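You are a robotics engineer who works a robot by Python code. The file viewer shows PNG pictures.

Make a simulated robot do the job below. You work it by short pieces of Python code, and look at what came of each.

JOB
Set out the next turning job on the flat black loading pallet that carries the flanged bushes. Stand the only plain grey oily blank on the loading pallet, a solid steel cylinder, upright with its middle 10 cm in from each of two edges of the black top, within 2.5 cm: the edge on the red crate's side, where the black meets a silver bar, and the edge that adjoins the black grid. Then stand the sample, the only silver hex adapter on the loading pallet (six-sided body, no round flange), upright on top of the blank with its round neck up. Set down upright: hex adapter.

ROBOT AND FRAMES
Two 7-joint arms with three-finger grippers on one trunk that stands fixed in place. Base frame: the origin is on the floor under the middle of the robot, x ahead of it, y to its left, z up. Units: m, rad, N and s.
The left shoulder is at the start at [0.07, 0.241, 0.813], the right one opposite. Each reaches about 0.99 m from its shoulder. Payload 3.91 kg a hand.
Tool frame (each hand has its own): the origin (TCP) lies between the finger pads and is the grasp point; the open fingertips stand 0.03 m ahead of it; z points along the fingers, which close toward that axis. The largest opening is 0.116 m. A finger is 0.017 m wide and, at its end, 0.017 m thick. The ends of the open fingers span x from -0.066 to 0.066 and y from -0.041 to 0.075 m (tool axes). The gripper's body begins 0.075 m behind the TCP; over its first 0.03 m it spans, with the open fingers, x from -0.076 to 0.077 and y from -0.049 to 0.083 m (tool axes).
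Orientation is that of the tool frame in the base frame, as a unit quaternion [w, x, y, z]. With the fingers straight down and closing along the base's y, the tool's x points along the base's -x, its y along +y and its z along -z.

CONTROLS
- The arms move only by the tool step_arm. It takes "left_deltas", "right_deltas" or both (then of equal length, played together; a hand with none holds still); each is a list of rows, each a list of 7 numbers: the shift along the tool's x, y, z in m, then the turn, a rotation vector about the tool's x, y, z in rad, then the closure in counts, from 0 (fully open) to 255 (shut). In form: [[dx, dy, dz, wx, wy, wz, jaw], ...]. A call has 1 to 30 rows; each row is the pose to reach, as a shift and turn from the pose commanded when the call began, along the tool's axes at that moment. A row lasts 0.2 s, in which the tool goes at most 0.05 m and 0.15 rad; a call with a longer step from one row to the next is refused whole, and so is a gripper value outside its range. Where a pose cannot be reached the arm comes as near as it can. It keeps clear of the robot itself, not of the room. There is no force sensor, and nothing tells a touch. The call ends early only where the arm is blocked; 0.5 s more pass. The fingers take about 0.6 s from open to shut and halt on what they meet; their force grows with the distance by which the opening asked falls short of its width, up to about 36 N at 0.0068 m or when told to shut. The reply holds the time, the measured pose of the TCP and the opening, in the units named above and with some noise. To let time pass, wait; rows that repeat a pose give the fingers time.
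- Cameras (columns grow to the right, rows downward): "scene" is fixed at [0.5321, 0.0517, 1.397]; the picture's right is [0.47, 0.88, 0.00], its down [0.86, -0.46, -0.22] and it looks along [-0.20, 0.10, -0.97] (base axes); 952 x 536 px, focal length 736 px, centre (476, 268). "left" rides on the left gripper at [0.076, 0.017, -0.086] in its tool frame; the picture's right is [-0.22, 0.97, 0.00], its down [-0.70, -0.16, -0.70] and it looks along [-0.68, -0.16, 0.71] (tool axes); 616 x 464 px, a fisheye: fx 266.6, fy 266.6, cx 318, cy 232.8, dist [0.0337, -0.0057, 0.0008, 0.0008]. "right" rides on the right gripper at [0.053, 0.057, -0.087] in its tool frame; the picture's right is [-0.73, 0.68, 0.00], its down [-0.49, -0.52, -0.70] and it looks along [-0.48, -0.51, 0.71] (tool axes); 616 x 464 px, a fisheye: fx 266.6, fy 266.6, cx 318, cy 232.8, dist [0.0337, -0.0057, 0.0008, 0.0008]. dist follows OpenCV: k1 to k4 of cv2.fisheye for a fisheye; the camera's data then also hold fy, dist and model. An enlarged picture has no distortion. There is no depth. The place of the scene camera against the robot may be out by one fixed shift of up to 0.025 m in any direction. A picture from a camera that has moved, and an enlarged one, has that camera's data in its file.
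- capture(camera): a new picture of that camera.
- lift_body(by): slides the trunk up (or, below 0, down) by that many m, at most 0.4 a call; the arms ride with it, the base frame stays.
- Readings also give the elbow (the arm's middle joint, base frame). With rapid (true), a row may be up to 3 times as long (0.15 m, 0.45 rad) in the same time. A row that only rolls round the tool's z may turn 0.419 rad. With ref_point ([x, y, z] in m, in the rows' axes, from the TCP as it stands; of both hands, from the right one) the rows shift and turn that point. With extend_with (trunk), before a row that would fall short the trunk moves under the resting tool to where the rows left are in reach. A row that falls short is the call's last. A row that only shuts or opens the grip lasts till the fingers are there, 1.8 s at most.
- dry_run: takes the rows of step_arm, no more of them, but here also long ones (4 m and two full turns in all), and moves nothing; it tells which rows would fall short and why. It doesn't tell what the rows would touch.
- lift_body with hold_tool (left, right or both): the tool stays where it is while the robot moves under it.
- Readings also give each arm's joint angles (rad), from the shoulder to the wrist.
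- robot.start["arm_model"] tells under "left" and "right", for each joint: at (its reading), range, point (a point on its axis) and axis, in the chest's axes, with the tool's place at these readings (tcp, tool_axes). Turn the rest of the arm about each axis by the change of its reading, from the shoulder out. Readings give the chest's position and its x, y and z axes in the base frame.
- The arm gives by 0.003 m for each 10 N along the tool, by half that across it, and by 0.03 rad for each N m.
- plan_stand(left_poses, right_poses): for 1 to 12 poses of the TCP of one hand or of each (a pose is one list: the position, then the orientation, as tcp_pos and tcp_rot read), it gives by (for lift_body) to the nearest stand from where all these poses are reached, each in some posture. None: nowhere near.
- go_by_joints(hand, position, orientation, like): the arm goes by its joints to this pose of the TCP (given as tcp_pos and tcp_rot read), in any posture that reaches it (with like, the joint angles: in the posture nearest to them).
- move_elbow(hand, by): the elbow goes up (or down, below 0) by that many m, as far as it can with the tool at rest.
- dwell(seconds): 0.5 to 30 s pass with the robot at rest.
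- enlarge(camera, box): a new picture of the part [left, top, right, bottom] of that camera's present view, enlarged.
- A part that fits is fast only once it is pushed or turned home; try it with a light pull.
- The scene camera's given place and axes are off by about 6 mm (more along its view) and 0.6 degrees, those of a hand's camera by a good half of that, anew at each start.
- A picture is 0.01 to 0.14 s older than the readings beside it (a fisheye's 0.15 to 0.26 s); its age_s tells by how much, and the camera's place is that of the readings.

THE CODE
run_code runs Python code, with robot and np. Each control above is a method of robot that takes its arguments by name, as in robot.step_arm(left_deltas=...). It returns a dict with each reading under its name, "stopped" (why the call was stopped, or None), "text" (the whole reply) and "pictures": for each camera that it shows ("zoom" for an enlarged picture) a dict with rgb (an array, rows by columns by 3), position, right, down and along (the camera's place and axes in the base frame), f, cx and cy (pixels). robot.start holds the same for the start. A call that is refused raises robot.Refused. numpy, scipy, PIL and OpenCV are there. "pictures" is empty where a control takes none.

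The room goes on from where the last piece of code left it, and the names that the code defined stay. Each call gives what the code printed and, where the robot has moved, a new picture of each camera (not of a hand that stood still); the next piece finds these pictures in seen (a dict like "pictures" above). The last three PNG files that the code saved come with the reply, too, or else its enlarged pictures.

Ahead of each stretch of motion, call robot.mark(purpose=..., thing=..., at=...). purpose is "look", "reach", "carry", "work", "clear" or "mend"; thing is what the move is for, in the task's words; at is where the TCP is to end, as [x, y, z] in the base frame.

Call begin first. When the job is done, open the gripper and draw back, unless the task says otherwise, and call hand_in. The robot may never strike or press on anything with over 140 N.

Request:
begin()

```text
The code runs in /workdir/runs/start0.
time_s: 0.0
left_tcp_pos: [0.3826, 0.4969, 0.6268]
left_tcp_rot: [-0.002, 0.0, 1.0, -0.002]
left_width: 0.1159
left_joint angles: [2.958, 0.3, -0.627, 2.199, -0.031, -0.726, -0.309]
left_elbow: [0.1593, 0.3706, 1.1499]
right_tcp_pos: [0.6299, -0.0058, 0.5932]
right_tcp_rot: [0.001, 0.0, 1.0, 0.0]
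right_width: 0.1159
right_joint angles: [1.979, 0.262, 1.035, 1.487, 1.611, 1.44, -2.52]
right_elbow: [0.4137, -0.3111, 0.942]
trunk travel left (down, up): [-0.35, 0.49]
chest position: [0.0035, 0.0011, 0.8128]
chest axes: [[1.0, 0.0, -0.0037], [0.0, 1.0, -0.0012], [0.0037, 0.0012, 1.0]]
at 0 s; pictures: scene, right, left
```

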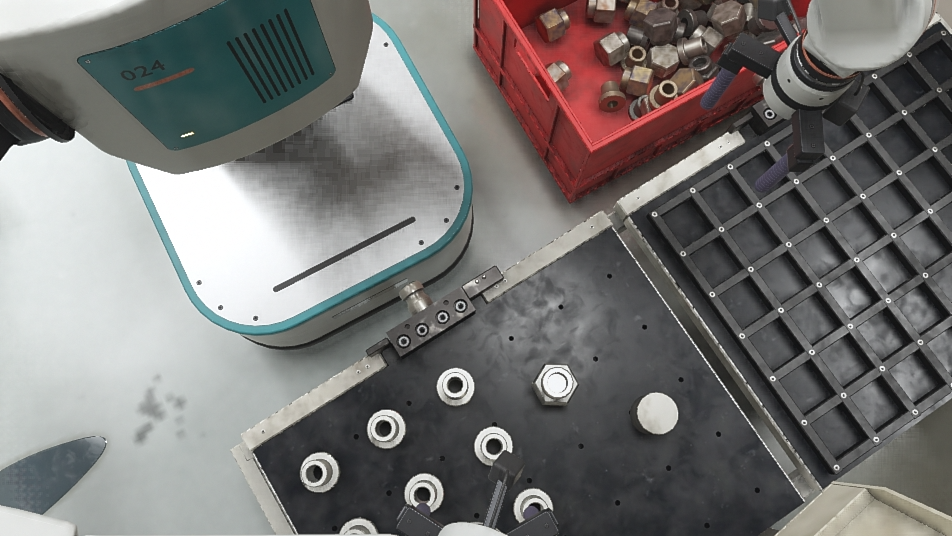

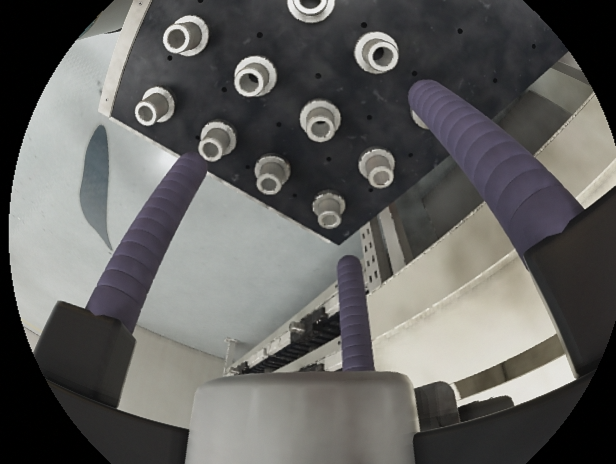

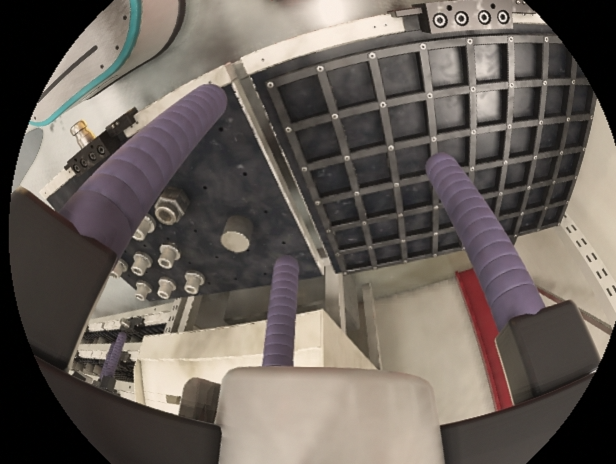

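```python
import json
print(robot.start.keys())
for k,v in robot.start.items():
    if k not in('pictures','text'): print(k,v)
for c,p in robot.start['pictures'].items():
    print(c,{k:v for k,v in p.items() if k!='rgb'})
from PIL import Image
z1=robot.enlarge(camera='scene',box=[510,340,700,450])
z2=robot.enlarge(camera='scene',box=[480,180,720,330])
z3=robot.enlarge(camera='scene',box=[640,330,900,536])
print({k:v for k,v in z1['pictures']['zoom'].items() if k!='rgb'}, z1['pictures']['zoom']['rgb'].shape)
```

```text
dict_keys(['stopped', 'text', 'time_s', 'left_tcp_pos', 'left_tcp_rot', 'left_width', 'left_joint angles', 'left_elbow', 'right_tcp_pos', 'right_tcp_rot', 'right_width', 'right_joint angles', 'right_elbow', 'trunk travel left (down, up)', 'chest position', 'chest axes', 'pictures', 'arm_model'])
stopped None
time_s 0.0
left_tcp_pos [0.3826, 0.4969, 0.6268]
left_tcp_rot [-0.002, 0.0, 1.0, -0.002]
left_width 0.1159
left_joint angles [2.958, 0.3, -0.627, 2.199, -0.031, -0.726, -0.309]
left_elbow [0.1593, 0.3706, 1.1499]
right_tcp_pos [0.6299, -0.0058, 0.5932]
right_tcp_rot [0.001, 0.0, 1.0, 0.0]
right_width 0.1159
right_joint angles [1.979, 0.262, 1.035, 1.487, 1.611, 1.44, -2.52]
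right_elbow [0.4137, -0.3111, 0.942]
trunk travel left (down, up) [-0.35, 0.49]
chest position [0.0035, 0.0011, 0.8128]
chest axes [[1.0, 0.0, -0.0037], [0.0, 1.0, -0.0012], [0.0037, 0.0012, 1.0]]
arm_model {'left': {'at': [2.95781, 0.30072, -0.6264, 2.19824, -0.03159, -0.72606, -0.30945], 'range': [[-1.15192, 2.96706], [-0.40143, 2.56563], [-2.56563, 2.56563], [0.03491, 2.51327], [-2.86234, 2.86234], [-2.86234, 2.86234], [-3.00197, 3.00197]], 'point': [[0.067, 0.1641, 0.0008], [0.067, 0.24, 0.0009], [0.086, 0.2727, 0.1053], [0.1552, 0.3674, 0.3386], [0.2392, 0.4209, 0.2566], [0.3769, 0.4952, 0.0426], [0.3773, 0.4953, -0.0124]], 'axis': [[0.0, -1.0, -0.0012], [-0.9838, -0.0002, 0.1791], [-0.1711, -0.295, -0.9401], [-0.6198, 0.7739, -0.1301], [-0.5195, -0.2804, 0.8071], [0.2604, -0.8256, 0.5005], [-0.0064, -0.0016, 1.0]], 'slides': [False, False, False, False, False, False, False], 'tcp': [0.3784, 0.4956, -0.1823], 'tool_axes': [[-1.0, 0.0001, -0.0064], [0.0001, 1.0, 0.0016], [0.0064, 0.0016, -1.0]]}, 'right': {'at': [1.97885, 0.26232, 1.03515, 1.48702, 1.61146, 1.4392, -2.52043], 'range': [[-1.15192, 2.96706], [-0.40143, 2.56563], [-2.56563, 2.56563], [0.03491, 2.51327], [-2.86234, 2.86234], [-2.86234, 2.86234], [-3.00197, 3.00197]], 'point': [[0.067, -0.1661, 0.0004], [0.067, -0.242, 0.0003], [0.1653, -0.2709, 0.0432], [0.4079, -0.3112, 0.131], [0.4955, -0.2212, 0.1016], [0.6231, -0.0075, 0.0105], [0.6235, -0.0074, -0.0445]], 'axis': [[0.0, -1.0, -0.0012], [0.4002, 0.0011, -0.9164], [0.8851, -0.2599, 0.3861], [-0.2228, 0.4919, 0.8417], [0.4814, 0.8063, -0.3438], [-0.5006, 0.7049, -0.5026], [0.0071, 0.0016, -1.0]], 'slides': [False, False, False, False, False, False, False], 'tcp': [0.6247, -0.0071, -0.2145], 'tool_axes': [[-1.0, -0.0003, -0.0071], [-0.0003, 1.0, 0.0016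], [0.0071, 0.0016, -1.0]]}}
scene {'position': array([0.5321, 0.0517, 1.397 ]), 'right': array([0.4676, 0.8839, 0.    ]), 'down': array([ 0.8616, -0.4558, -0.2235]), 'along': array([-0.1975,  0.1045, -0.9747]), 'f': 736.3, 'cx': 476.0, 'cy': 268.0, 'age_s': 0.045}
right {'position': array([0.5768, 0.0527, 0.6802]), 'right': array([ 0.732 ,  0.6812, -0.0011]), 'down': array([ 0.4879, -0.5232,  0.6988]), 'along': array([ 0.4754, -0.5121, -0.7153]), 'f': 266.6, 'cx': 318.0, 'cy': 232.8, 'fy': 266.6, 'dist': array([ 0.0337, -0.0057,  0.0008,  0.0008]), 'model': 'fisheye', 'age_s': 0.248}
left {'position': array([0.3061, 0.514 , 0.714 ]), 'right': array([ 2.234e-01,  9.747e-01, -8.000e-04]), 'down': array([ 0.6973, -0.1592,  0.699 ]), 'along': array([ 0.6811, -0.1567, -0.7152]), 'f': 266.6, 'cx': 318.0, 'cy': 232.8, 'fy': 266.6, 'dist': array([ 0.0337, -0.0057,  0.0008,  0.0008]), 'model': 'fisheye', 'age_s': 0.209}
{'position': array([0.5321, 0.0517, 1.397 ]), 'right': array([0.4676, 0.8839, 0.    ]), 'down': array([ 0.8616, -0.4558, -0.2235]), 'along': array([-0.1975,  0.1045, -0.9747]), 'f': 3587.9, 'cx': -152.6, 'cy': -350.8, 'age_s': 0.045} (536, 952, 3)
at 0 s; pictures: 002_zoom.png, 003_zoom.png, 004_zoom.png
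```

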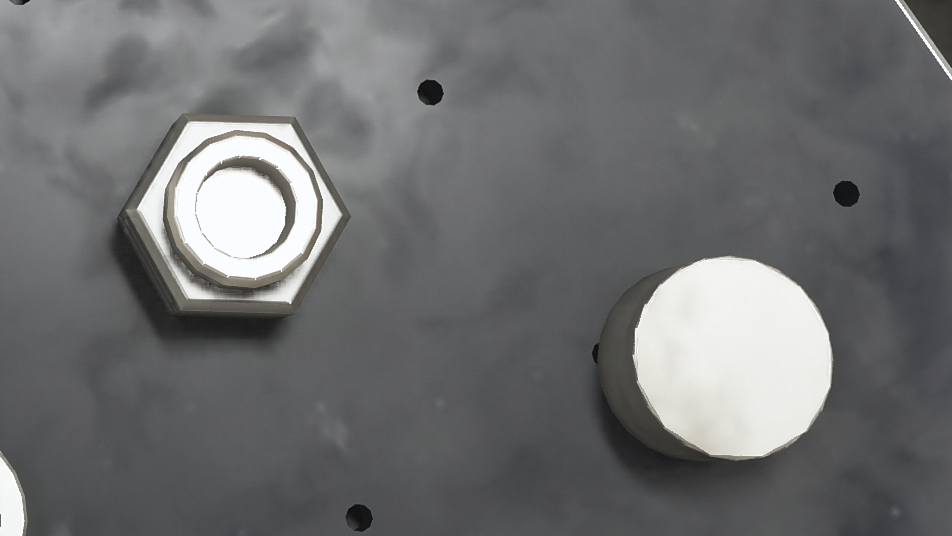

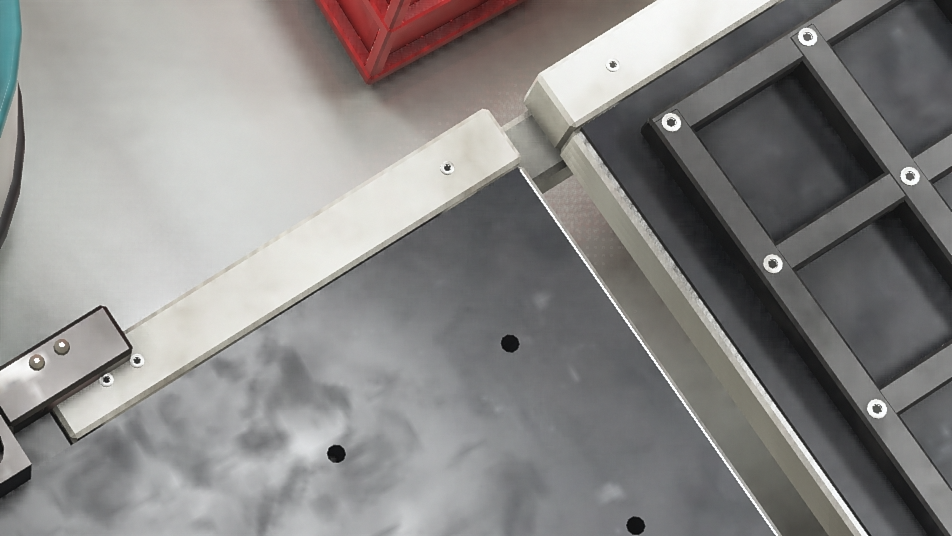

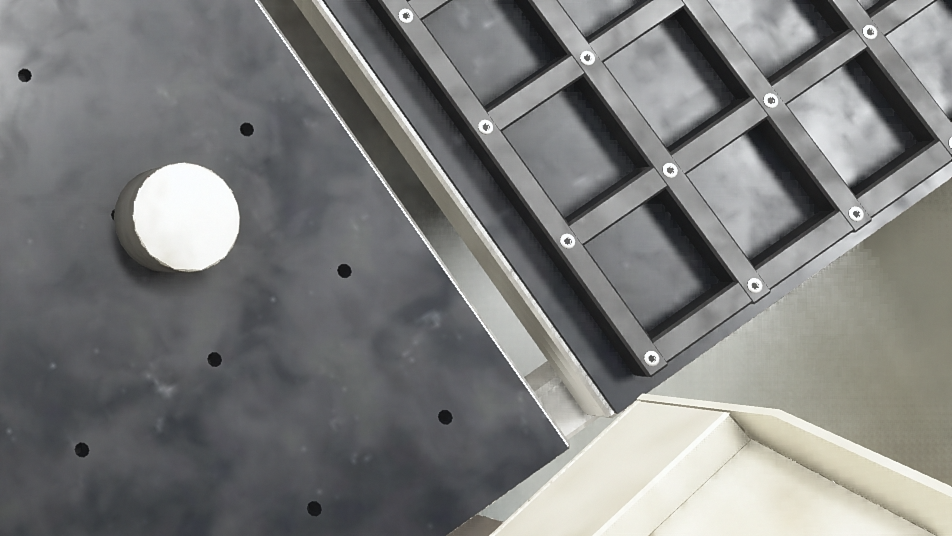

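```python
def info(p): return {k:v for k,v in p.items() if k!='rgb'}
Z1,Z2,Z3=[z['pictures']['zoom'] for z in (z1,z2,z3)]
L1=robot.enlarge(camera='left',box=[135,165,285,275])['pictures']['zoom']
L2=robot.enlarge(camera='left',box=[170,45,320,160])['pictures']['zoom']
R1=robot.enlarge(camera='right',box=[260,0,560,160])['pictures']['zoom']
for p in (L1,L2,R1): print(info(p),p['rgb'].shape)
```

```text
{'position': array([0.3061, 0.514 , 0.714 ]), 'right': array([ 2.234e-01,  9.747e-01, -8.000e-04]), 'down': array([ 0.6973, -0.1592,  0.699 ]), 'along': array([ 0.6811, -0.1567, -0.7152]), 'f': 882.1, 'cx': 725.7, 'cy': 359.7, 'age_s': 0.209} (616, 616, 3)
{'position': array([0.3061, 0.514 , 0.714 ]), 'right': array([ 2.234e-01,  9.747e-01, -8.000e-04]), 'down': array([ 0.6973, -0.1592,  0.699 ]), 'along': array([ 0.6811, -0.1567, -0.7152]), 'f': 818.6, 'cx': 608.5, 'cy': 808.3, 'age_s': 0.209} (616, 616, 3)
{'position': array([0.5768, 0.0527, 0.6802]), 'right': array([ 0.732 ,  0.6812, -0.0011]), 'down': array([ 0.4879, -0.5232,  0.6988]), 'along': array([ 0.4754, -0.5121, -0.7153]), 'f': 252.8, 'cx': 73.7, 'cy': 542.0, 'age_s': 0.248} (616, 616, 3)
at 0 s; pictures: 005_zoom.png, 006_zoom.png, 007_zoom.png
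```

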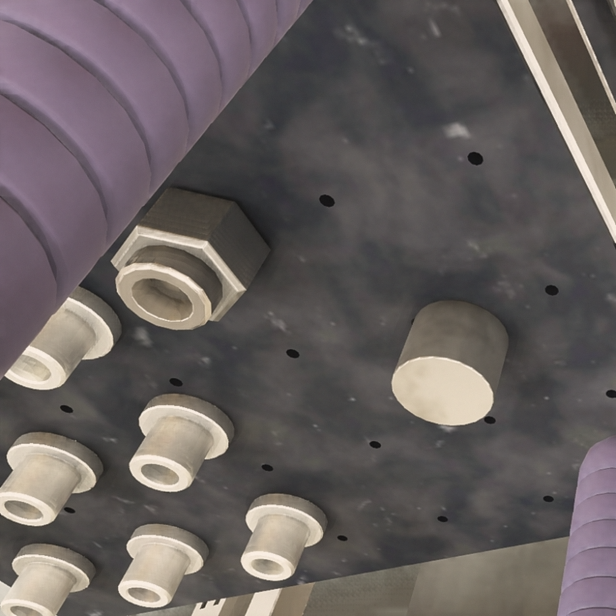

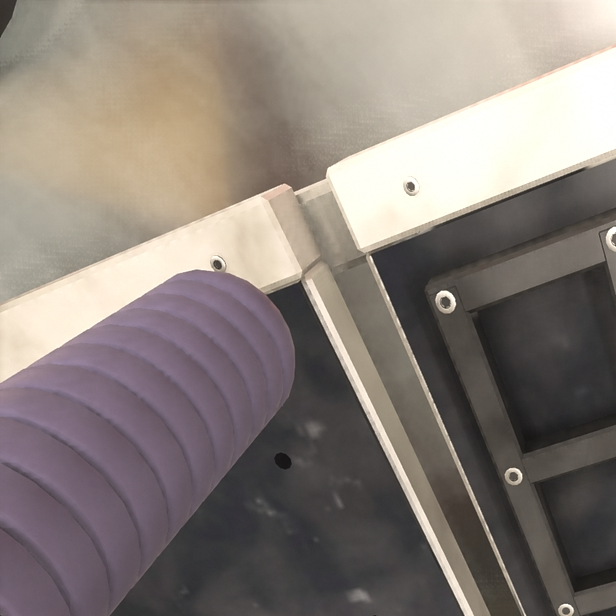

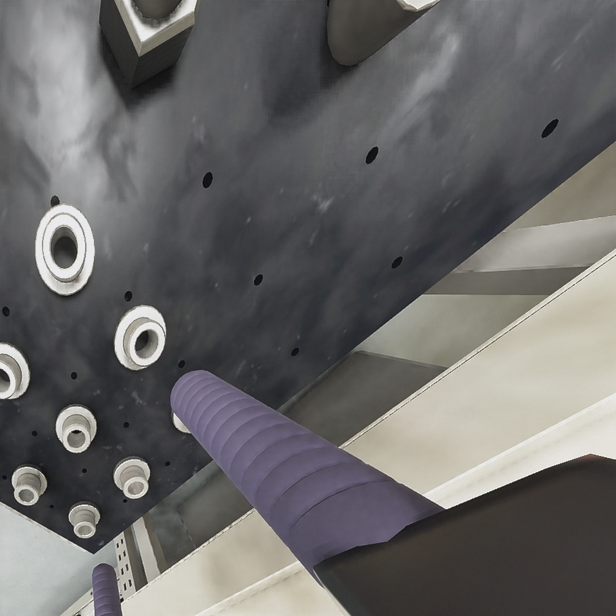

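```python
import cv2
def ray(p,u,v):
    x=(u-p['cx'])/p['f']; y=(v-p['cy'])/p.get('fy',p['f'])
    if p.get('model')=='fisheye':
        q=cv2.fisheye.undistortPoints(np.array([[[u,v]]],float),np.array([[p['f'],0,p['cx']],[0,p['fy'],p['cy']],[0,0,1.]]),np.array(p['dist'],float))
        x,y=q[0,0]
    d=x*np.array(p['right'])+y*np.array(p['down'])+np.array(p['along'])
    return np.array(p['position'],float),d/np.linalg.norm(d)
def tri(*obs):
    A=np.zeros((3,3));b=np.zeros(3);rs=[ray(*o) for o in obs]
    for o,d in rs:
        M=np.eye(3)-np.outer(d,d);A+=M;b+=M@o
    X=np.linalg.solve(A,b)
    return X.round(4),[round(float(np.linalg.norm(np.cross(X-o,d))),4) for o,d in rs]
def onz(p,u,v,z):
    o,d=ray(p,u,v);return o+d*(z-o[2])/d[2]
def proj(p,X):
    X=np.array(X,float)-p['position']; c=np.array([X@p['right'],X@p['down'],X@p['along']])
    if p.get('model')=='fisheye':
        r=np.hypot(c[0],c[1]);th=np.arctan2(r,c[2]);k=p['dist']
        td=th*(1+k[0]*th**2+k[1]*th**4+k[2]*th**6+k[3]*th**8)
        return np.array([p['cx']+p['f']*td*c[0]/r,p['cy']+p['fy']*td*c[1]/r])
    return np.array([p['cx']+p['f']*c[0]/c[2],p['cy']+p['f']*c[1]/c[2]])
S=robot.start['pictures']['scene']
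print('A',tri((Z1,430,92),(L1,327,201)))
print('B',tri((Z1,846,193),(L1,552,290)))
print('C',tri((Z1,358,517),(L1,293,353)))
print('C r',tri((Z1,358,517),(R1,208,180)),tri((L1,293,353),(R1,208,180)))
print('D',tri((Z2,635,525),(L1,475,158)))
print('E',tri((Z2,510,343),(L2,283,461)))
print('F',tri((Z3,82,450),(L1,375,444)),tri((Z3,82,450),(R1,258,280)),tri((L1,375,444),(R1,258,280)))
print('G',tri((Z3,214,359),(L1,489,420)),tri((Z3,214,359),(R1,372,155)),tri((L1,489,420),(R1,372,155)))
print('screw',tri((Z2,447,168),(L2,218,263)))
print('screw2',tri((Z2,612,65),(L2,411,186)))
print('corner',tri((Z2,519,167),(L2,301,281)))
print('blank top',tri((Z1,733,357),(L1,443,390)))
print('hex top',tri((Z1,244,208),(L1,164,295)))
```

```text
A (array([0.5148, 0.2551, 0.3303]), [0.0013, 0.0013])
B (array([0.5976, 0.3478, 0.3305]), [0.002, 0.002])
C (array([0.6111, 0.1754, 0.3282]), [0.0018, 0.0018])
C r (array([0.612 , 0.177 , 0.3238]), [0.0008, 0.0008]) (array([0.6101, 0.175 , 0.3285]), [0.0008, 0.0008])
D (array([0.5078, 0.341 , 0.3313]), [0.0015, 0.0015])
E (array([0.4187, 0.3344, 0.3322]), [0.0008, 0.0008])
F (array([0.7011, 0.1819, 0.3279]), [0.0026, 0.0026]) (array([0.7045, 0.1854, 0.3162]), [0.0006, 0.0006]) (array([0.6992, 0.181 , 0.3282]), [0.0007, 0.0007])
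G (array([0.6938, 0.268 , 0.3295]), [0.0025, 0.0025]) (array([0.6962, 0.2717, 0.3217]), [0.0006, 0.0006]) (array([0.6924, 0.2667, 0.3295]), [0.0007, 0.0007])
screw (array([0.3419, 0.3485, 0.3347]), [0.0005, 0.0005])
screw2 (array([0.3358, 0.4322, 0.3367]), [0.0003, 0.0003])
corner (array([0.3551, 0.3763, 0.3317]), [0.0005, 0.0005])
blank top (array([0.6183, 0.2832, 0.376 ]), [0.0025, 0.0025])
hex top (array([0.519 , 0.1828, 0.382 ]), [0.0016, 0.0016])
at 0 s; pictures: none, as the robot has not moved
```

```python
G1=robot.enlarge(camera='scene',box=[670,0,950,210])['pictures']['zoom']
L3=robot.enlarge(camera='left',box=[200,200,380,380])['pictures']['zoom']
L4=robot.enlarge(camera='left',box=[205,205,265,265])['pictures']['zoom']
print(info(L3),info(L4))
```

```text
{'position': array([0.3061, 0.514 , 0.714 ]), 'right': array([ 2.234e-01,  9.747e-01, -8.000e-04]), 'down': array([ 0.6973, -0.1592,  0.699 ]), 'along': array([ 0.6811, -0.1567, -0.7152]), 'f': 784.8, 'cx': 410.6, 'cy': 103.0, 'age_s': 0.209} {'position': array([0.3061, 0.514 , 0.714 ]), 'right': array([ 2.234e-01,  9.747e-01, -8.000e-04]), 'down': array([ 0.6973, -0.1592,  0.699 ]), 'along': array([ 0.6811, -0.1567, -0.7152]), 'f': 2298.0, 'cx': 1056.8, 'cy': 287.3, 'age_s': 0.209}
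at 0 s; pictures: 008_zoom.png, 009_zoom.png, 010_zoom.png
```

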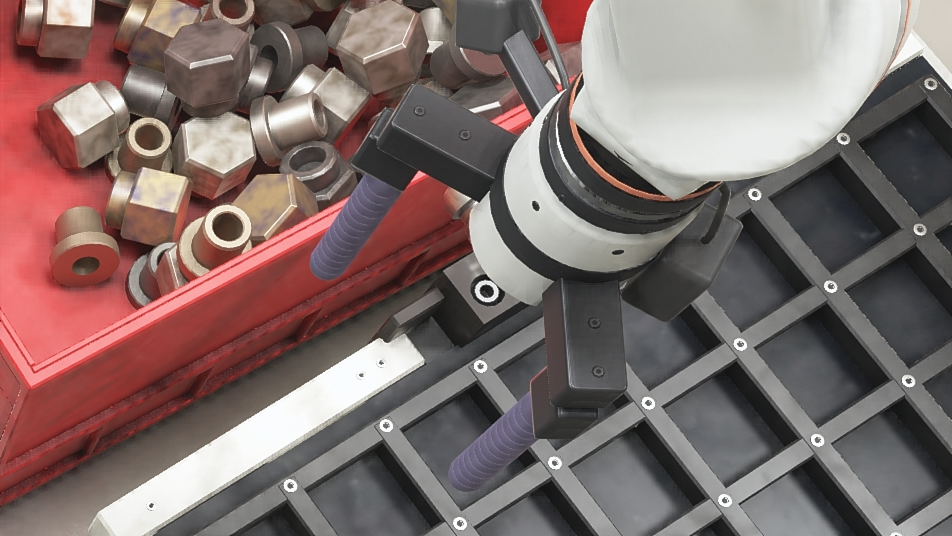

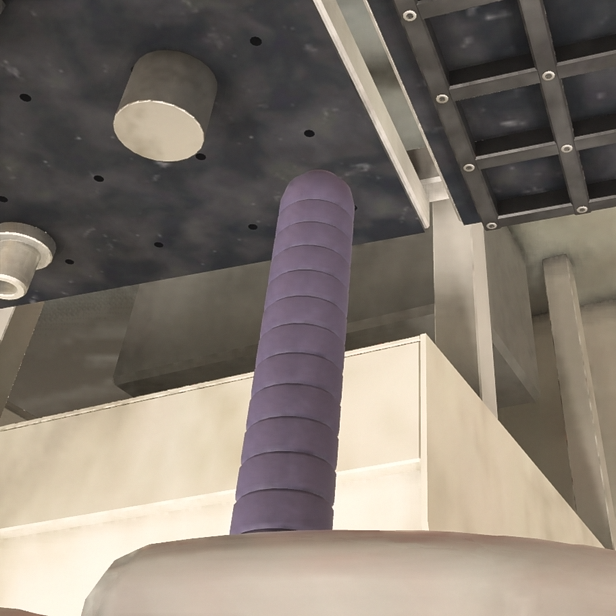

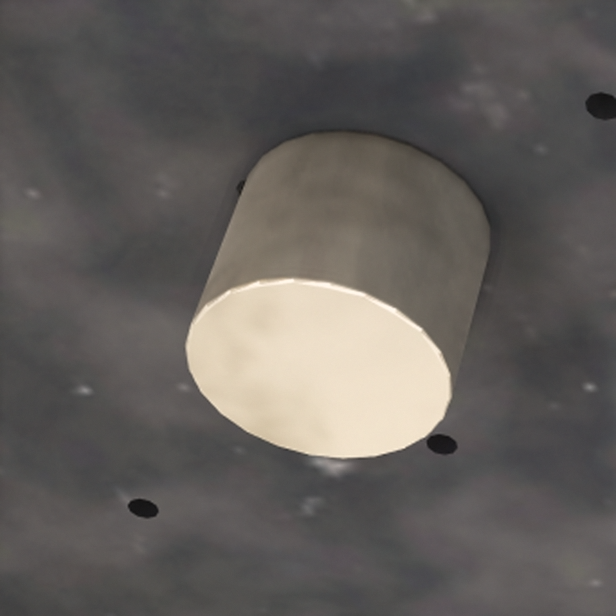

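```python
from scipy.optimize import least_squares
from scipy.spatial.transform import Rotation as Rot
def dark(p,u,v,r=14):
    g=p['rgb'].astype(float).mean(2); u=int(round(u));v=int(round(v))
    y0=max(v-r,0);x0=max(u-r,0)
    w=g[y0:v+r+1,x0:u+r+1]; t=(np.median(w)+w.min())/2 if True else 0
    t=(np.percentile(w,80)+w.min())/2
    m=w<t; yy,xx=np.nonzero(m); return xx.mean()+x0+.5,yy.mean()+y0+.5
cams={'Z1':(Z1,'s'),'Z2':(Z2,'s'),'Z3':(Z3,'s'),'L1':(L1,'l'),'L2':(L2,'l'),'L3':(L3,'l'),'R1':(R1,'r')}
holes={'A':[('Z1',430,92),('L1',327,201)],
'B':[('Z1',846,193),('L1',552,290)],
'C':[('Z1',358,517),('L1',293,353),('R1',208,180)],
'D':[('Z2',635,525),('L1',475,158)],
'E':[('Z2',510,343),('L2',283,461)],
'F':[('Z3',82,450),('L1',375,444),('R1',258,280)],
'G':[('Z3',214,359),('L1',489,420),('R1',372,155)],
'H':[('Z3',344,271),('L3',309,133)],
'I':[('Z3',314,508),('L1',548,498),('R1',397,262)]}
# check which holes correspond
for k,obs in holes.items():
    print(k,[tri(*[(cams[c][0],u,v) for c,u,v in pr]) for pr in [obs[:2]]+([obs[1:]] if len(obs)>2 else [])])
print(onz(R1,550,128,.329),onz(Z3,445,417,.329),onz(R1,397,262,.329),onz(Z3,314,508,.329),onz(L1,548,498,.329),onz(L1,442,519,.329),onz(R1,295,352,.329))
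print('housing',tri((Z3,640,394),(L3,425,334)))
```

```text
A [(array([0.5148, 0.2551, 0.3303]), [0.0013, 0.0013])]
B [(array([0.5976, 0.3478, 0.3305]), [0.002, 0.002])]
C [(array([0.6111, 0.1754, 0.3282]), [0.0018, 0.0018]), (array([0.6101, 0.175 , 0.3285]), [0.0008, 0.0008])]
D [(array([0.5078, 0.341 , 0.3313]), [0.0015, 0.0015])]
E [(array([0.4187, 0.3344, 0.3322]), [0.0008, 0.0008])]
F [(array([0.7011, 0.1819, 0.3279]), [0.0026, 0.0026]), (array([0.6992, 0.181 , 0.3282]), [0.0007, 0.0007])]
G [(array([0.6938, 0.268 , 0.3295]), [0.0025, 0.0025]), (array([0.6924, 0.2667, 0.3295]), [0.0007, 0.0007])]
H [(array([0.6874, 0.3542, 0.3297]), [0.0025, 0.0025])]
I [(array([0.7838, 0.2749, 0.3284]), [0.0031, 0.0031]), (array([0.7814, 0.2734, 0.3288]), [0.0007, 0.0007])]
[0.77591604 0.35983463 0.329     ] [0.779177   0.36364444 0.329     ] [0.78203667 0.27382103 0.329     ] [0.78576645 0.27722598 0.329     ] [0.78010987 0.27362257 0.329     ] [0.78688611 0.18771172 0.329     ] [0.78882452 0.18776543 0.329     ]
housing (array([0.7865, 0.4165, 0.4411]), [0.003, 0.003])
at 0 s; pictures: none, as the robot has not moved
```

```python
holes['J']=[('Z3',445,417),('R1',550,128)]
holes['K']=[('L1',442,519),('R1',295,352)]
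obs={k:[(c,)+dark(cams[c][0],u,v,20 if c[0]=='Z' and c=='Z1' else 13) for c,u,v in o] for k,o in holes.items()}
keys=list(obs)
def adj(p,d):
    q=dict(p);R=Rot.from_rotvec(d[3:]).as_matrix()
    q['position']=np.array(p['position'])+d[:3]
    for a in('right','down','along'): q[a]=R@np.array(p[a])
    return q
ix={'s':0,'l':1,'r':2}
def res(x):
    r=[];D=x[:18].reshape(3,6);zp=x[18];P=x[19:].reshape(-1,2)
    for k,Xy in zip(keys,P):
        for c,u,v in obs[k]:
            p,t=cams[c];q=adj(p,D[ix[t]]);o,d=ray(q,u,v);X=np.r_[Xy,zp]
            r+=list(np.cross(X-o,d)/0.0004)
    r+=list(D[0,:3]/0.015)+list(D[0,3:]/0.008)
    for i in(1,2): r+=list(D[i,:3]/0.0025)+list(D[i,3:]/0.004)
    return np.array(r)
x0=np.r_[np.zeros(18),.329,np.concatenate([onz(cams[obs[k][0][0]][0],*obs[k][0][1:],.329)[:2] for k in keys])]
so=least_squares(res,x0);D=so.x[:18].reshape(3,6);zp=so.x[18];HP=dict(zip(keys,so.x[19:].reshape(-1,2)))
print(D.round(4),zp,so.cost);print({k:v.round(4) for k,v in HP.items()})
cov=np.linalg.inv(so.jac.T@so.jac);print('sd z',cov[18,18]**.5)
z1a,z2a,z3a=[adj(p,D[0]) for p in(Z1,Z2,Z3)];l1a,l2a,l4a=[adj(p,D[1]) for p in(L1,L2,L4)]
a=onz(z2a,80,440,zp);b=onz(z2a,519,168,zp);c=onz(z2a,772,535,zp);d=onz(z3a,566,446,zp);e=onz(z3a,254,0,zp)
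print('bar edge',a,b,'grid edge',b,c,e,d)
print('corner',tri((z2a,519,167),(l2a,301,281)))
print('blank top',tri((z1a,733,357),(l4a,319,368)))
print('hex top',tri((z1a,244,208),(l1a,164,295)))
```

```text
[[ 0.0012  0.0007 -0.009  -0.0013  0.0032 -0.0034]
 [ 0.0003  0.      0.0001 -0.0038 -0.0013  0.0012]
 [-0.0003 -0.      0.0002  0.001  -0.0011  0.    ]] 0.3318080304401108 20.591539336163773
{'A': array([0.5146, 0.2533]), 'B': array([0.5971, 0.3454]), 'C': array([0.6101, 0.1745]), 'D': array([0.5082, 0.3388]), 'E': array([0.4193, 0.3322]), 'F': array([0.699 , 0.1809]), 'G': array([0.6933, 0.266 ]), 'H': array([0.686 , 0.3519]), 'I': array([0.7814, 0.2729]), 'J': array([0.7751, 0.3584]), 'K': array([0.7877, 0.1876])}
sd z 0.0033848734899231637
bar edge [0.37145055 0.15726909 0.33180803] [0.35627561 0.37346096 0.33180803] grid edge [0.35627561 0.37346096 0.33180803] [0.53739546 0.385329   0.33180803] [0.53834851 0.38623961 0.33180803] [0.81721259 0.40650279 0.33180803]
corner (array([0.3558, 0.3741, 0.3306]), [0.0001, 0.0001])
blank top (array([0.6175, 0.2811, 0.3779]), [0.0005, 0.0005])
hex top (array([0.5187, 0.1815, 0.3839]), [0.0003, 0.0003])
at 0 s; pictures: none, as the robot has not moved
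```

```python
from PIL import ImageDraw
# blank: top rim points and foot points
top_L4=[(186,349),(200,312),(232,289),(293,278),(360,291),(421,330),(452,389),(440,424),(400,450),(345,458),(280,446),(222,412),(195,380)]
foot_L4=[(262,158),(300,136),(341,131),(390,139),(440,163),(474,195),(489,228)]
top_Z1=[(633,357),(644,308),(680,269),(727,256),(779,270),(817,306),(833,362),(817,415),(785,446),(736,460),(684,443),(648,408)]
foot_Z1=[(599,362),(606,320),(630,287),(608,403),(634,437),(672,456)]
def rb(x):
    cx,cy,r,h=x;o=[]
    for p,pts,z in((l4a,top_L4,zp+h),(l4a,foot_L4,zp),(z1a,top_Z1,zp+h),(z1a,foot_Z1,zp)):
        for u,v in pts:o.append(np.linalg.norm(onz(p,u,v,z)[:2]-[cx,cy])-r)
    return np.array(o)*1000
sb=least_squares(rb,[.617,.281,.028,.047]);print(sb.x,sb.fun.round(1))
# hex
hc=[(182,113),(296,116),(351,215),(293,315),(176,313),(118,215)]
for h in (.03,.035):
    P=np.array([onz(z1a,u,v,zp+h) for u,v in hc]);C=P.mean(0);print(h,C,np.linalg.norm(P-C,axis=1),np.degrees(np.arctan2(*(P-C)[:,1::-1].T)))
L5=robot.enlarge(camera='left',box=[145,180,200,235])['pictures']['zoom'];l5a=adj(L5,D[1])
ub=(d-b)[:2];ub/=np.linalg.norm(ub);ua=(a-b)[:2];ua/=np.linalg.norm(ua)
print(np.degrees(np.arctan2(ub[1],ub[0])),np.degrees(np.arctan2(ua[1],ua[0])))
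T=b[:2]+.1*ub+.1*ua;print('target',T)
```

```text
[0.61769584 0.28095948 0.02750136 0.04663737] [ 0.2  0.2  0.3  0.5  0.3 -0.4  0.   0.2  0.1  0.1  0.1 -0.2  0.   0.1
  0.2 -0.  -0.4 -0.7 -0.5 -0.3 -0.3 -0.4 -0.2  0.1  0.3  0.6  0.4 -0.1
 -0.1  0.2 -0.3 -0.  -0.3 -0.   0.1  0.1  0.2 -0.2]
0.03 [0.51898062 0.18163303 0.36180803] [0.03209195 0.03288456 0.03254479 0.03204097 0.03268396 0.03341288] [ 179.16292293  119.22800328   61.46457772    0.54501581  -60.56329662
 -117.64547285]
0.035 [0.51905017 0.18100347 0.36680803] [0.03193558 0.03272433 0.03238622 0.03188486 0.03252471 0.03325008] [ 179.16292293  119.22800328   61.46457772    0.54501581  -60.56329662
 -117.64547285]
4.100181202185211 -85.98488080955745
target [0.46302164 0.28085645]
at 0 s; pictures: 011_zoom.png
```

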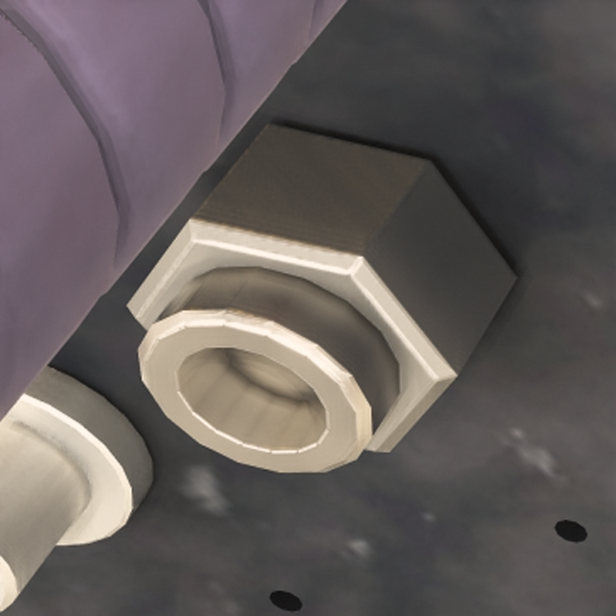

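```python
bot=[onz(l5a,u,v,zp) for u,v in[(270,124),(430,159),(518,276)]];print(np.round(bot,4))
for B,(u,v) in zip(bot,[(190,219),(362,257),(456,376)]):
    o,dd=ray(l5a,u,v);t=((B-o)[:2]@dd[:2])/(dd[:2]@dd[:2]);print((o+t*dd-B).round(4))
print('hex centre from foot',(bot[0]+bot[2]-bot[1]).round(4))
def R_of(q): return Rot.from_quat([q[1],q[2],q[3],q[0]])
QD=[0,0,1,0]
cmd={'p':np.array(robot.start['left_tcp_pos']),'R':R_of(robot.start['left_tcp_rot'])}
def rows_for(ps,jaws,Rs=None):
    R0=cmd['R'];out=[]
    for i,(p,j) in enumerate(zip(ps,jaws)):
        Rt=R_of(QD) if Rs is None else Rs[i]
        out.append([float(x) for x in np.r_[R0.inv().apply(np.array(p)-cmd['p']),(R0.inv()*Rt).as_rotvec(),j]])
    return out
BL=np.array([.6177,.2810]);HX=np.array([.5190,.1815])
ps=[[*BL,.47],[*BL,zp+.034],[*BL,zp+.06],[*T,zp+.06],[*T,zp+.034],[*T,zp+.11],[*HX,zp+.11],[*HX,zp+.034],[*HX,zp+.11],[*T,zp+.11],[*T,zp+.08],[*T,zp+.22]]
print(robot.dry_run(left_deltas=rows_for(ps,[0]*len(ps)))['text'])
```

```text
[[0.489  0.1792 0.3318]
 [0.5042 0.2067 0.3318]
 [0.536  0.2071 0.3318]]
[-0.0003 -0.0002  0.034 ]
[0.0001 0.0001 0.0343]
[-0.0001 -0.0001  0.0346]
hex centre from foot [0.5208 0.1797 0.3318]
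every row is in reach
at 0 s; pictures: scene
```

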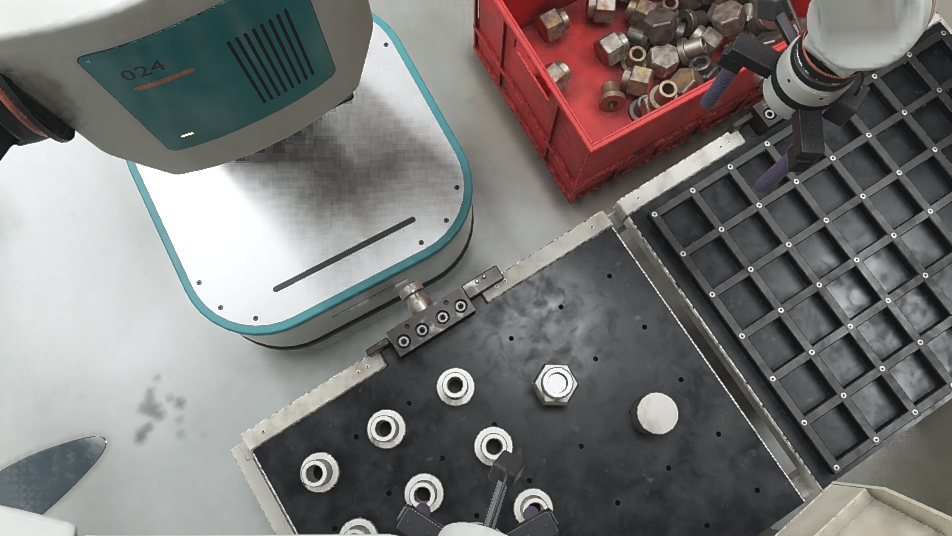

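```python
from scipy.special import comb
def bez(ctrl,n=400):
    c=np.array(ctrl,float);k=len(c)-1;t=np.linspace(0,1,n)[:,None]
    return sum(comb(k,i)*t**i*(1-t)**(k-i)*c[i] for i in range(k+1))
def timed(path,n):
    s=np.r_[0,np.cumsum(np.linalg.norm(np.diff(path,axis=0),axis=1))]
    t=np.arange(1,n+1)/n;u=3*t**2-2*t**3
    return np.array([np.interp(u*s[-1],s,path[:,i]) for i in range(3)]).T
def run(ps,jaws):
    ps=np.array(ps,float)
    st=np.linalg.norm(np.diff(np.vstack([cmd['p'],ps]),axis=0),axis=1).max();assert st<.049,st
    r=robot.step_arm(left_deltas=rows_for(ps,jaws))
    cmd['p']=ps[-1].copy();cmd['R']=R_of(QD)
    print(r['text']);return r
goal=np.array([*BL,.435])
path=bez([cmd['p'],[.53,.36,.58],[*BL,.52],goal])
ps=timed(path,14)
robot.mark(purpose='reach',thing='plain grey oily blank',at=[*map(float,BL),float(zp+.034)])
r=run(ps,np.round(np.linspace(0,50,15)[1:]))
```

```text
time_s: 3.8
left_tcp_pos: [0.6182, 0.2813, 0.4341]
left_tcp_rot: [0.002, -0.002, 1.0, 0.001]
left_width: 0.0929
left_joint angles: [2.149, 0.038, -0.058, 1.641, 0.202, -0.578, 0.04]
left_elbow: [0.3971, 0.2585, 0.9908]
right_tcp_pos: [0.6295, -0.0061, 0.5933]
right_tcp_rot: [0.0, 0.0, 1.0, -0.001]
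right_width: 0.1159
right_joint angles: [1.979, 0.262, 1.035, 1.489, 1.611, 1.44, -2.519]
right_elbow: [0.4108, -0.3083, 0.9424]
left joints allow a turn about the tool's z of: [4.014, -3.142]
trunk travel left (down, up): [-0.35, 0.49]
chest position: [0.0041, 0.0016, 0.8134]
chest axes: [[1.0, 0.0, -0.0048], [0.0, 1.0, -0.0004], [0.0048, 0.0004, 1.0]]
at 4 s; pictures: scene, left
```

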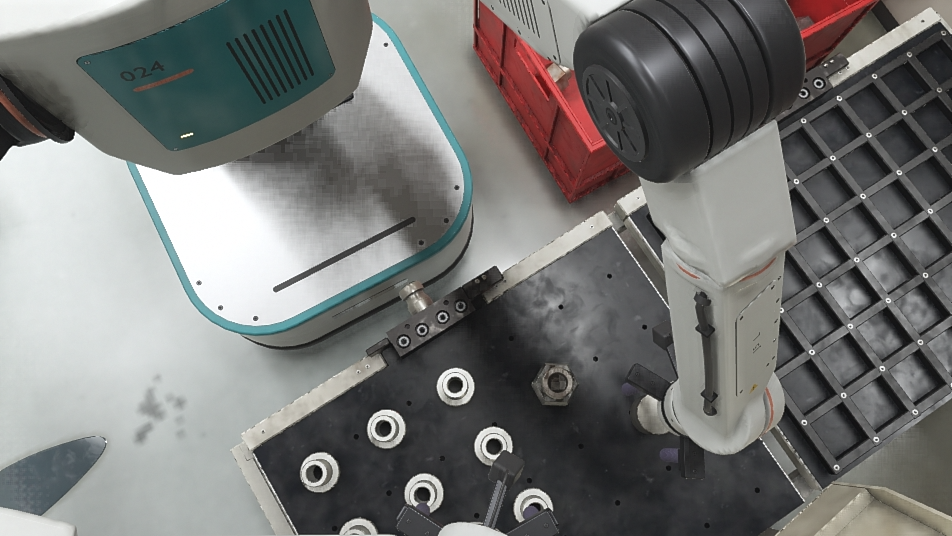

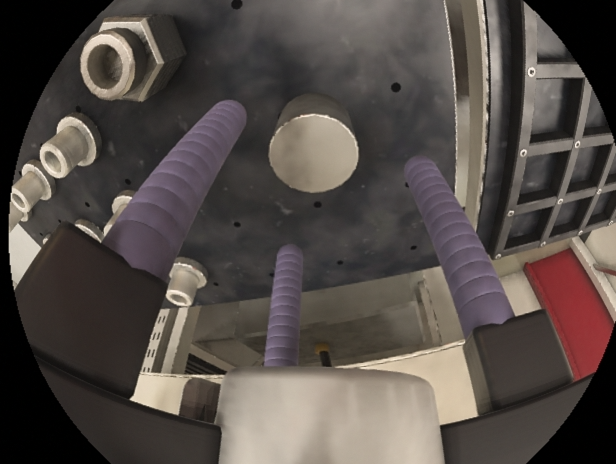

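```python
M0=seen['left'];print(info(M0))
M1=robot.enlarge(camera='left',box=[250,80,380,210])['pictures']['zoom']
M2=robot.enlarge(camera='left',box=[70,0,200,130])['pictures']['zoom']
m0=adj(M0,D[1])
im=Image.fromarray(M0['rgb']).resize((1232,928),Image.LANCZOS);dr=ImageDraw.Draw(im)
def dot(dr,uv,c,s=2,r=3): dr.ellipse([uv[0]*s-r,uv[1]*s-r,uv[0]*s+r,uv[1]*s+r],outline=c,fill=c)
for k,v in HP.items(): dot(dr,proj(m0,[*v,zp]),'red');print(k,proj(m0,[*v,zp]).round(1))
for t in np.arange(0,6.28,.3):
    dot(dr,proj(m0,[BL[0]+.0275*np.cos(t),BL[1]+.0275*np.sin(t),zp+.0466]),'lime',r=2)
tp=np.array(r['left_tcp_pos'])
for an in(90,210,330):
    for dz in (.0215,0,-.02):
        rr=.0929/2+.0085;dot(dr,proj(m0,tp+[rr*np.cos(np.radians(an)),rr*np.sin(np.radians(an)),-dz]),'yellow')
im.save('ov.png');Image.fromarray(M1['rgb']).save('m1.png');Image.fromarray(M2['rgb']).save('m2.png')
```

```text
{'position': array([0.542 , 0.2977, 0.5208]), 'right': array([0.2222, 0.975 , 0.0029]), 'down': array([ 0.6936, -0.1602,  0.7023]), 'along': array([ 0.6852, -0.1541, -0.7118]), 'f': 266.6, 'cx': 318.0, 'cy': 232.8, 'fy': 266.6, 'dist': array([ 0.0337, -0.0057,  0.0008,  0.0008]), 'model': 'fisheye', 'age_s': 0.192}
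A [239.1   0.6]
B [401.5  86.9]
C [191.5 152.4]
D [372.4 -39.1]
E [ 329.3 -155. ]
F [239.  226.7]
G [320.8 207.1]
H [413.8 185.4]
I [343.2 264.8]
J [417.3 249.6]
K [274.5 277.2]
at 4 s; pictures: ov.png, m1.png, m2.png
```

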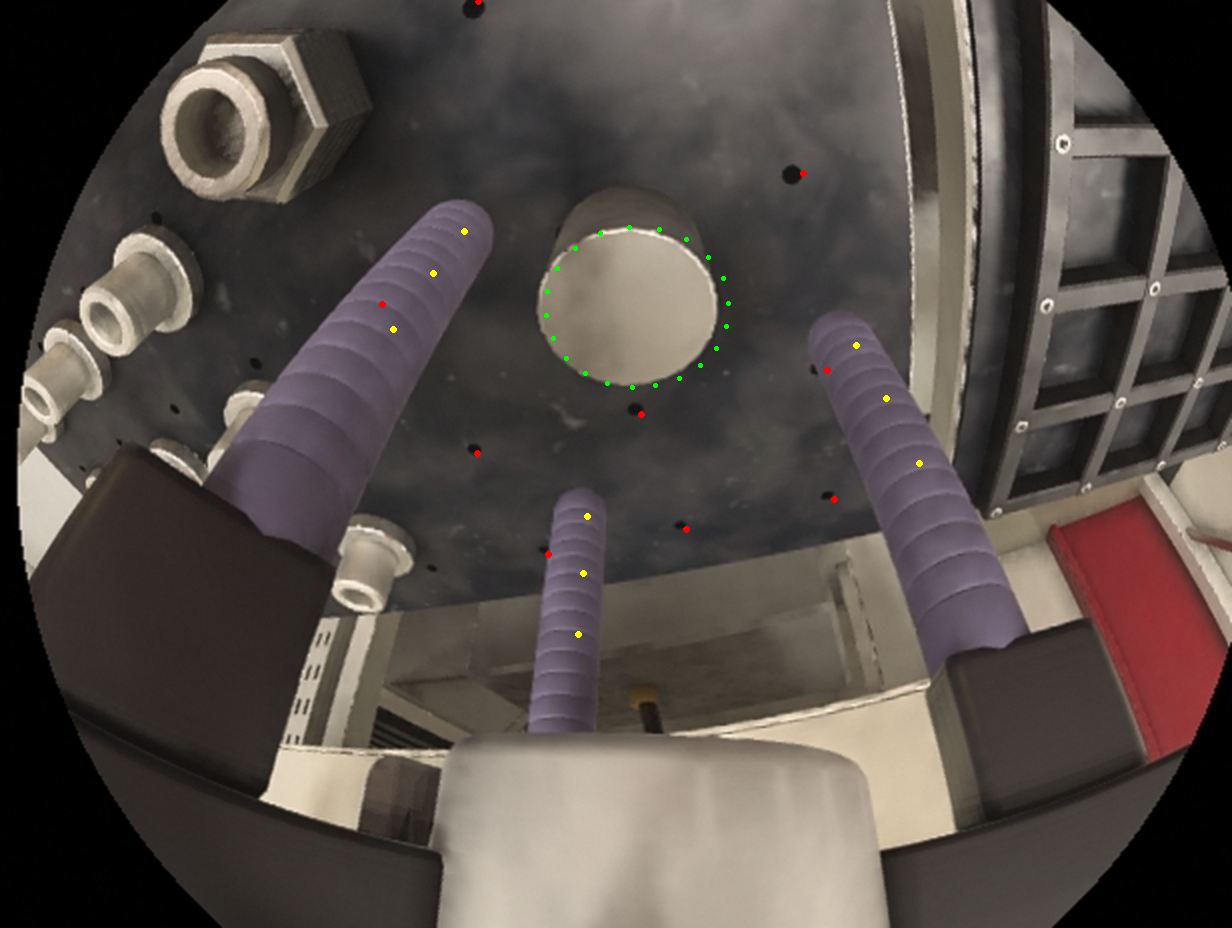

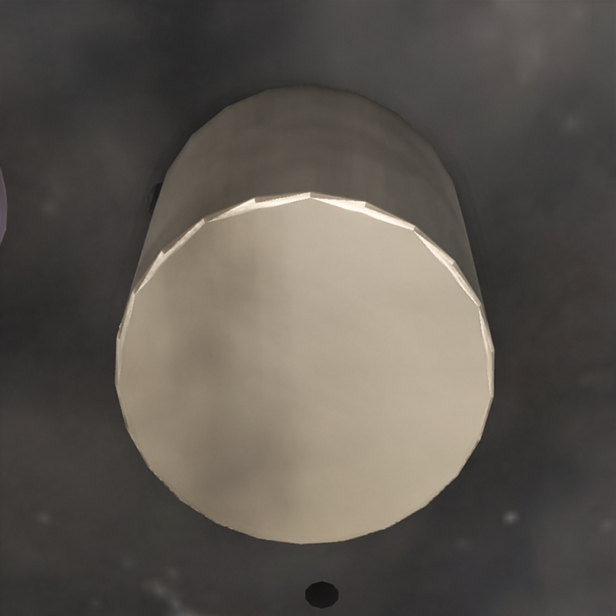

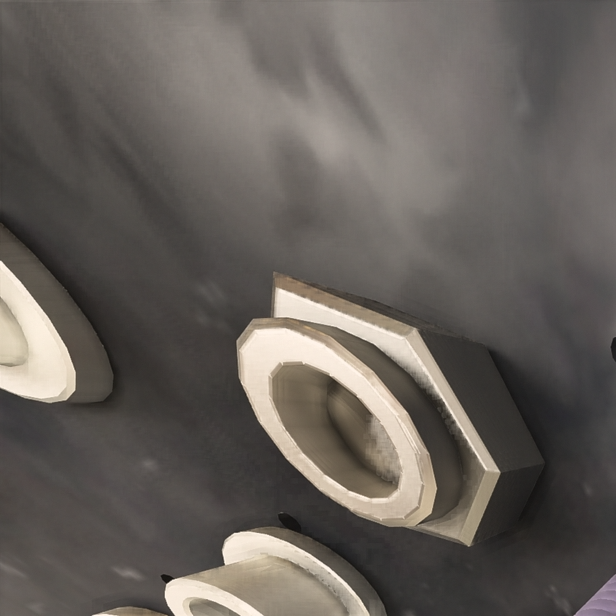

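```python
cams['M0']=(M0,'m')
for k,(u,v) in {'A':(237,4),'B':(396,87),'F':(237,224),'G':(317.5,204.5),'I':(340,262),'J':(414,248)}.items():
    uu,vv=dark(M0,u,v,7 if k in 'AB' else 5);obs[k]=[o for o in obs[k] if o[0]!='M0']+[('M0',uu,vv)];print(k,uu,vv)
ix={'s':0,'l':1,'r':2,'m':3}
def res(x):
    r=[];D=x[:24].reshape(4,6);zp=x[24];P=x[25:].reshape(-1,2)
    for k,Xy in zip(keys,P):
        for c,u,v in obs[k]:
            p,t=cams[c];q=adj(p,D[ix[t]]);o,d=ray(q,u,v);X=np.r_[Xy,zp]
            r+=list(np.cross(X-o,d)/0.0004)
    r+=list(D[0,:3]/0.015)+list(D[0,3:]/0.008)
    for i in(1,2): r+=list(D[i,:3]/0.0025)+list(D[i,3:]/0.005)
    r+=list((D[3,:3]-D[1,:3])/.0006)+list((D[3,3:]-D[1,3:])/.003)
    return np.array(r)
x0=np.r_[D[:3].ravel(),D[1],zp,np.concatenate([HP[k] for k in keys])]
so=least_squares(res,x0);D=so.x[:24].reshape(4,6);zp=so.x[24];HP=dict(zip(keys,so.x[25:].reshape(-1,2)))
print(D.round(4),zp,so.cost);cov=np.linalg.inv(so.jac.T@so.jac);print('sd z',cov[24,24]**.5)
z1a,z2a,z3a=[adj(p,D[0]) for p in(Z1,Z2,Z3)];l1a,l2a,l4a,l5a=[adj(p,D[1]) for p in(L1,L2,L4,L5)];m0,m1,m2=[adj(p,D[3]) for p in(M0,M1,M2)]
top_M1=[(116,380),(133,293),(202,218),(310,192),(415,225),(481,303),(494,380),(465,465),(390,526),(302,544),(210,522),(145,460)]
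foot_M1=[(166,176),(225,107),(275,88),(325,86),(372,101),(412,128),(455,185)]
def rb(x):
    cx,cy,r,h=x;o=[]
    for p,pts,z in((l4a,top_L4,zp+h),(l4a,foot_L4,zp),(z1a,top_Z1,zp+h),(z1a,foot_Z1,zp),(m1,top_M1,zp+h),(m1,foot_M1,zp)):
        for u,v in pts:o.append(np.linalg.norm(onz(p,u,v,z)[:2]-[cx,cy])-r)
    return np.array(o)*1000
sb=least_squares(rb,[.617,.281,.028,.047]);print(sb.x,sb.fun.round(1))
print('hex top',tri((z1a,244,208),(l5a,254,394),(m2,336,425)))
P=np.array([onz(z1a,u,v,zp+.0345) for u,v in hc]);print(P.mean(0))
a=onz(z2a,80,440,zp);b=onz(z2a,519,168,zp);d=onz(z3a,566,446,zp)
ub=(d-b)[:2];ub/=np.linalg.norm(ub);ua=(a-b)[:2];ua/=np.linalg.norm(ua);T=b[:2]+.1*ub+.1*ua;print('corner',b,'target',T)
```

```text
A 236.55747126436782 4.442528735632184
B 395.90277777777777 87.52777777777777
F 237.09259259259258 224.57407407407408
G 317.55405405405406 204.93243243243242
I 340.05 262.85
J 413.7631578947368 247.81578947368422
[[ 0.0005 -0.005  -0.0054  0.0017  0.0023 -0.0045]
 [ 0.0001  0.0025  0.0011 -0.0031  0.0025 -0.0011]
 [-0.0001 -0.0024 -0.001  -0.0002 -0.0016 -0.0013]
 [ 0.0003  0.0028  0.0016 -0.0034  0.0002  0.0009]] 0.3269725917442579 25.610343920622192
sd z 0.002133990919413456
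[0.61914802 0.28026941 0.02780462 0.04742517] [ 0.1  0.1  0.2  0.4  0.3 -0.3  0.1  0.2  0.  -0.1 -0.1 -0.3 -0.1  0.1
  0.1 -0.1 -0.5 -0.7 -0.5 -0.3 -0.1 -0.2  0.   0.2  0.2  0.3  0.  -0.4
 -0.5 -0.  -0.3  0.1 -0.3  0.   0.2  0.1  0.1 -0.4  0.  -0.1  0.1  0.
  0.1  0.1  0.1  0.3  0.3  0.4  0.7  0.1 -0.1  0.1 -0.  -0.  -0.2 -0.2
  0.3]
hex top (array([0.5182, 0.1801, 0.3819]), [0.001, 0.0003, 0.0013])
[0.51934134 0.17954362 0.36147259]
corner [0.3553965  0.37391736 0.32697259] target [0.46207981 0.28123349]
at 4 s; pictures: none, as the robot has not moved
```

```python
BL=np.array([.6188,.2800]);ZG=.365
robot.mark(purpose='reach',thing='plain grey oily blank',at=[*map(float,BL),ZG])
g=np.array([*BL,ZG])
ps=list(timed(bez([cmd['p'],[*BL,.41],g]),6));jw=[50,50,55,65,75,85]
ps+=[g,g];jw+=[120,255]
r=run(ps,jw)
```

```text
time_s: 11.0
left_tcp_pos: [0.62, 0.2795, 0.3639]
left_tcp_rot: [0.0, 0.001, 1.0, 0.002]
left_width: 0.0088
left_joint angles: [1.983, 0.042, -0.049, 1.541, 0.185, -0.504, 0.019]
left_elbow: [0.4215, 0.2573, 0.9302]
right_tcp_pos: [0.6295, -0.0061, 0.5933]
right_tcp_rot: [0.0, 0.0, 1.0, -0.001]
right_width: 0.1159
right_joint angles: [1.981, 0.262, 1.035, 1.491, 1.611, 1.44, -2.519]
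right_elbow: [0.4108, -0.3083, 0.9424]
left joints allow a turn about the tool's z of: [4.014, -3.491]
trunk travel left (down, up): [-0.35, 0.49]
chest position: [0.0042, 0.0016, 0.8134]
chest axes: [[1.0, 0.0, -0.0049], [0.0, 1.0, -0.0005], [0.0049, 0.0005, 1.0]]
at 11 s; pictures: scene, left
```

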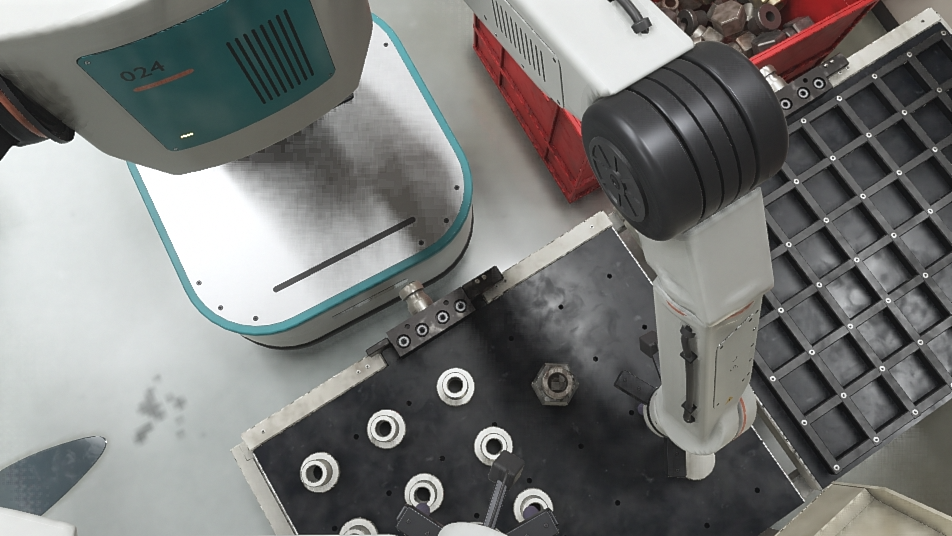

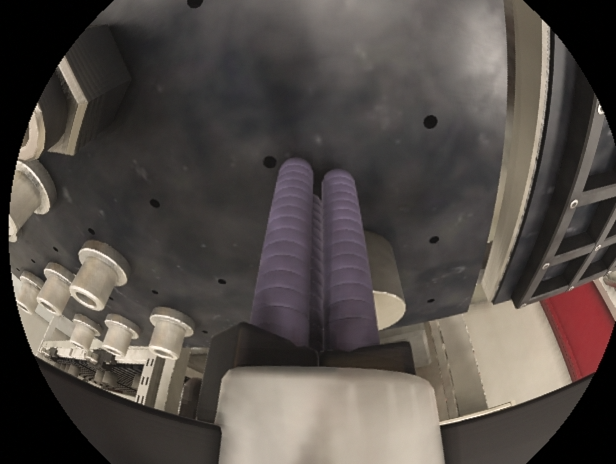

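```python
N0=seen['left'];print(info(N0))
N1=robot.enlarge(camera='left',box=[240,140,450,350])['pictures']['zoom']
Z4=robot.enlarge(camera='scene',box=[590,340,790,500])['pictures']['zoom']
R2=robot.enlarge(camera='right',box=[380,0,616,200])['pictures']['zoom']
```

```text
{'position': array([0.5428, 0.2964, 0.4515]), 'right': array([0.2248, 0.9744, 0.0043]), 'down': array([ 0.6951, -0.1635,  0.7001]), 'along': array([ 0.6829, -0.1543, -0.714 ]), 'f': 266.6, 'cx': 318.0, 'cy': 232.8, 'fy': 266.6, 'dist': array([ 0.0337, -0.0057,  0.0008,  0.0008]), 'model': 'fisheye', 'age_s': 0.207}
at 13 s; pictures: 020_zoom.png, 021_zoom.png, 022_zoom.png
```

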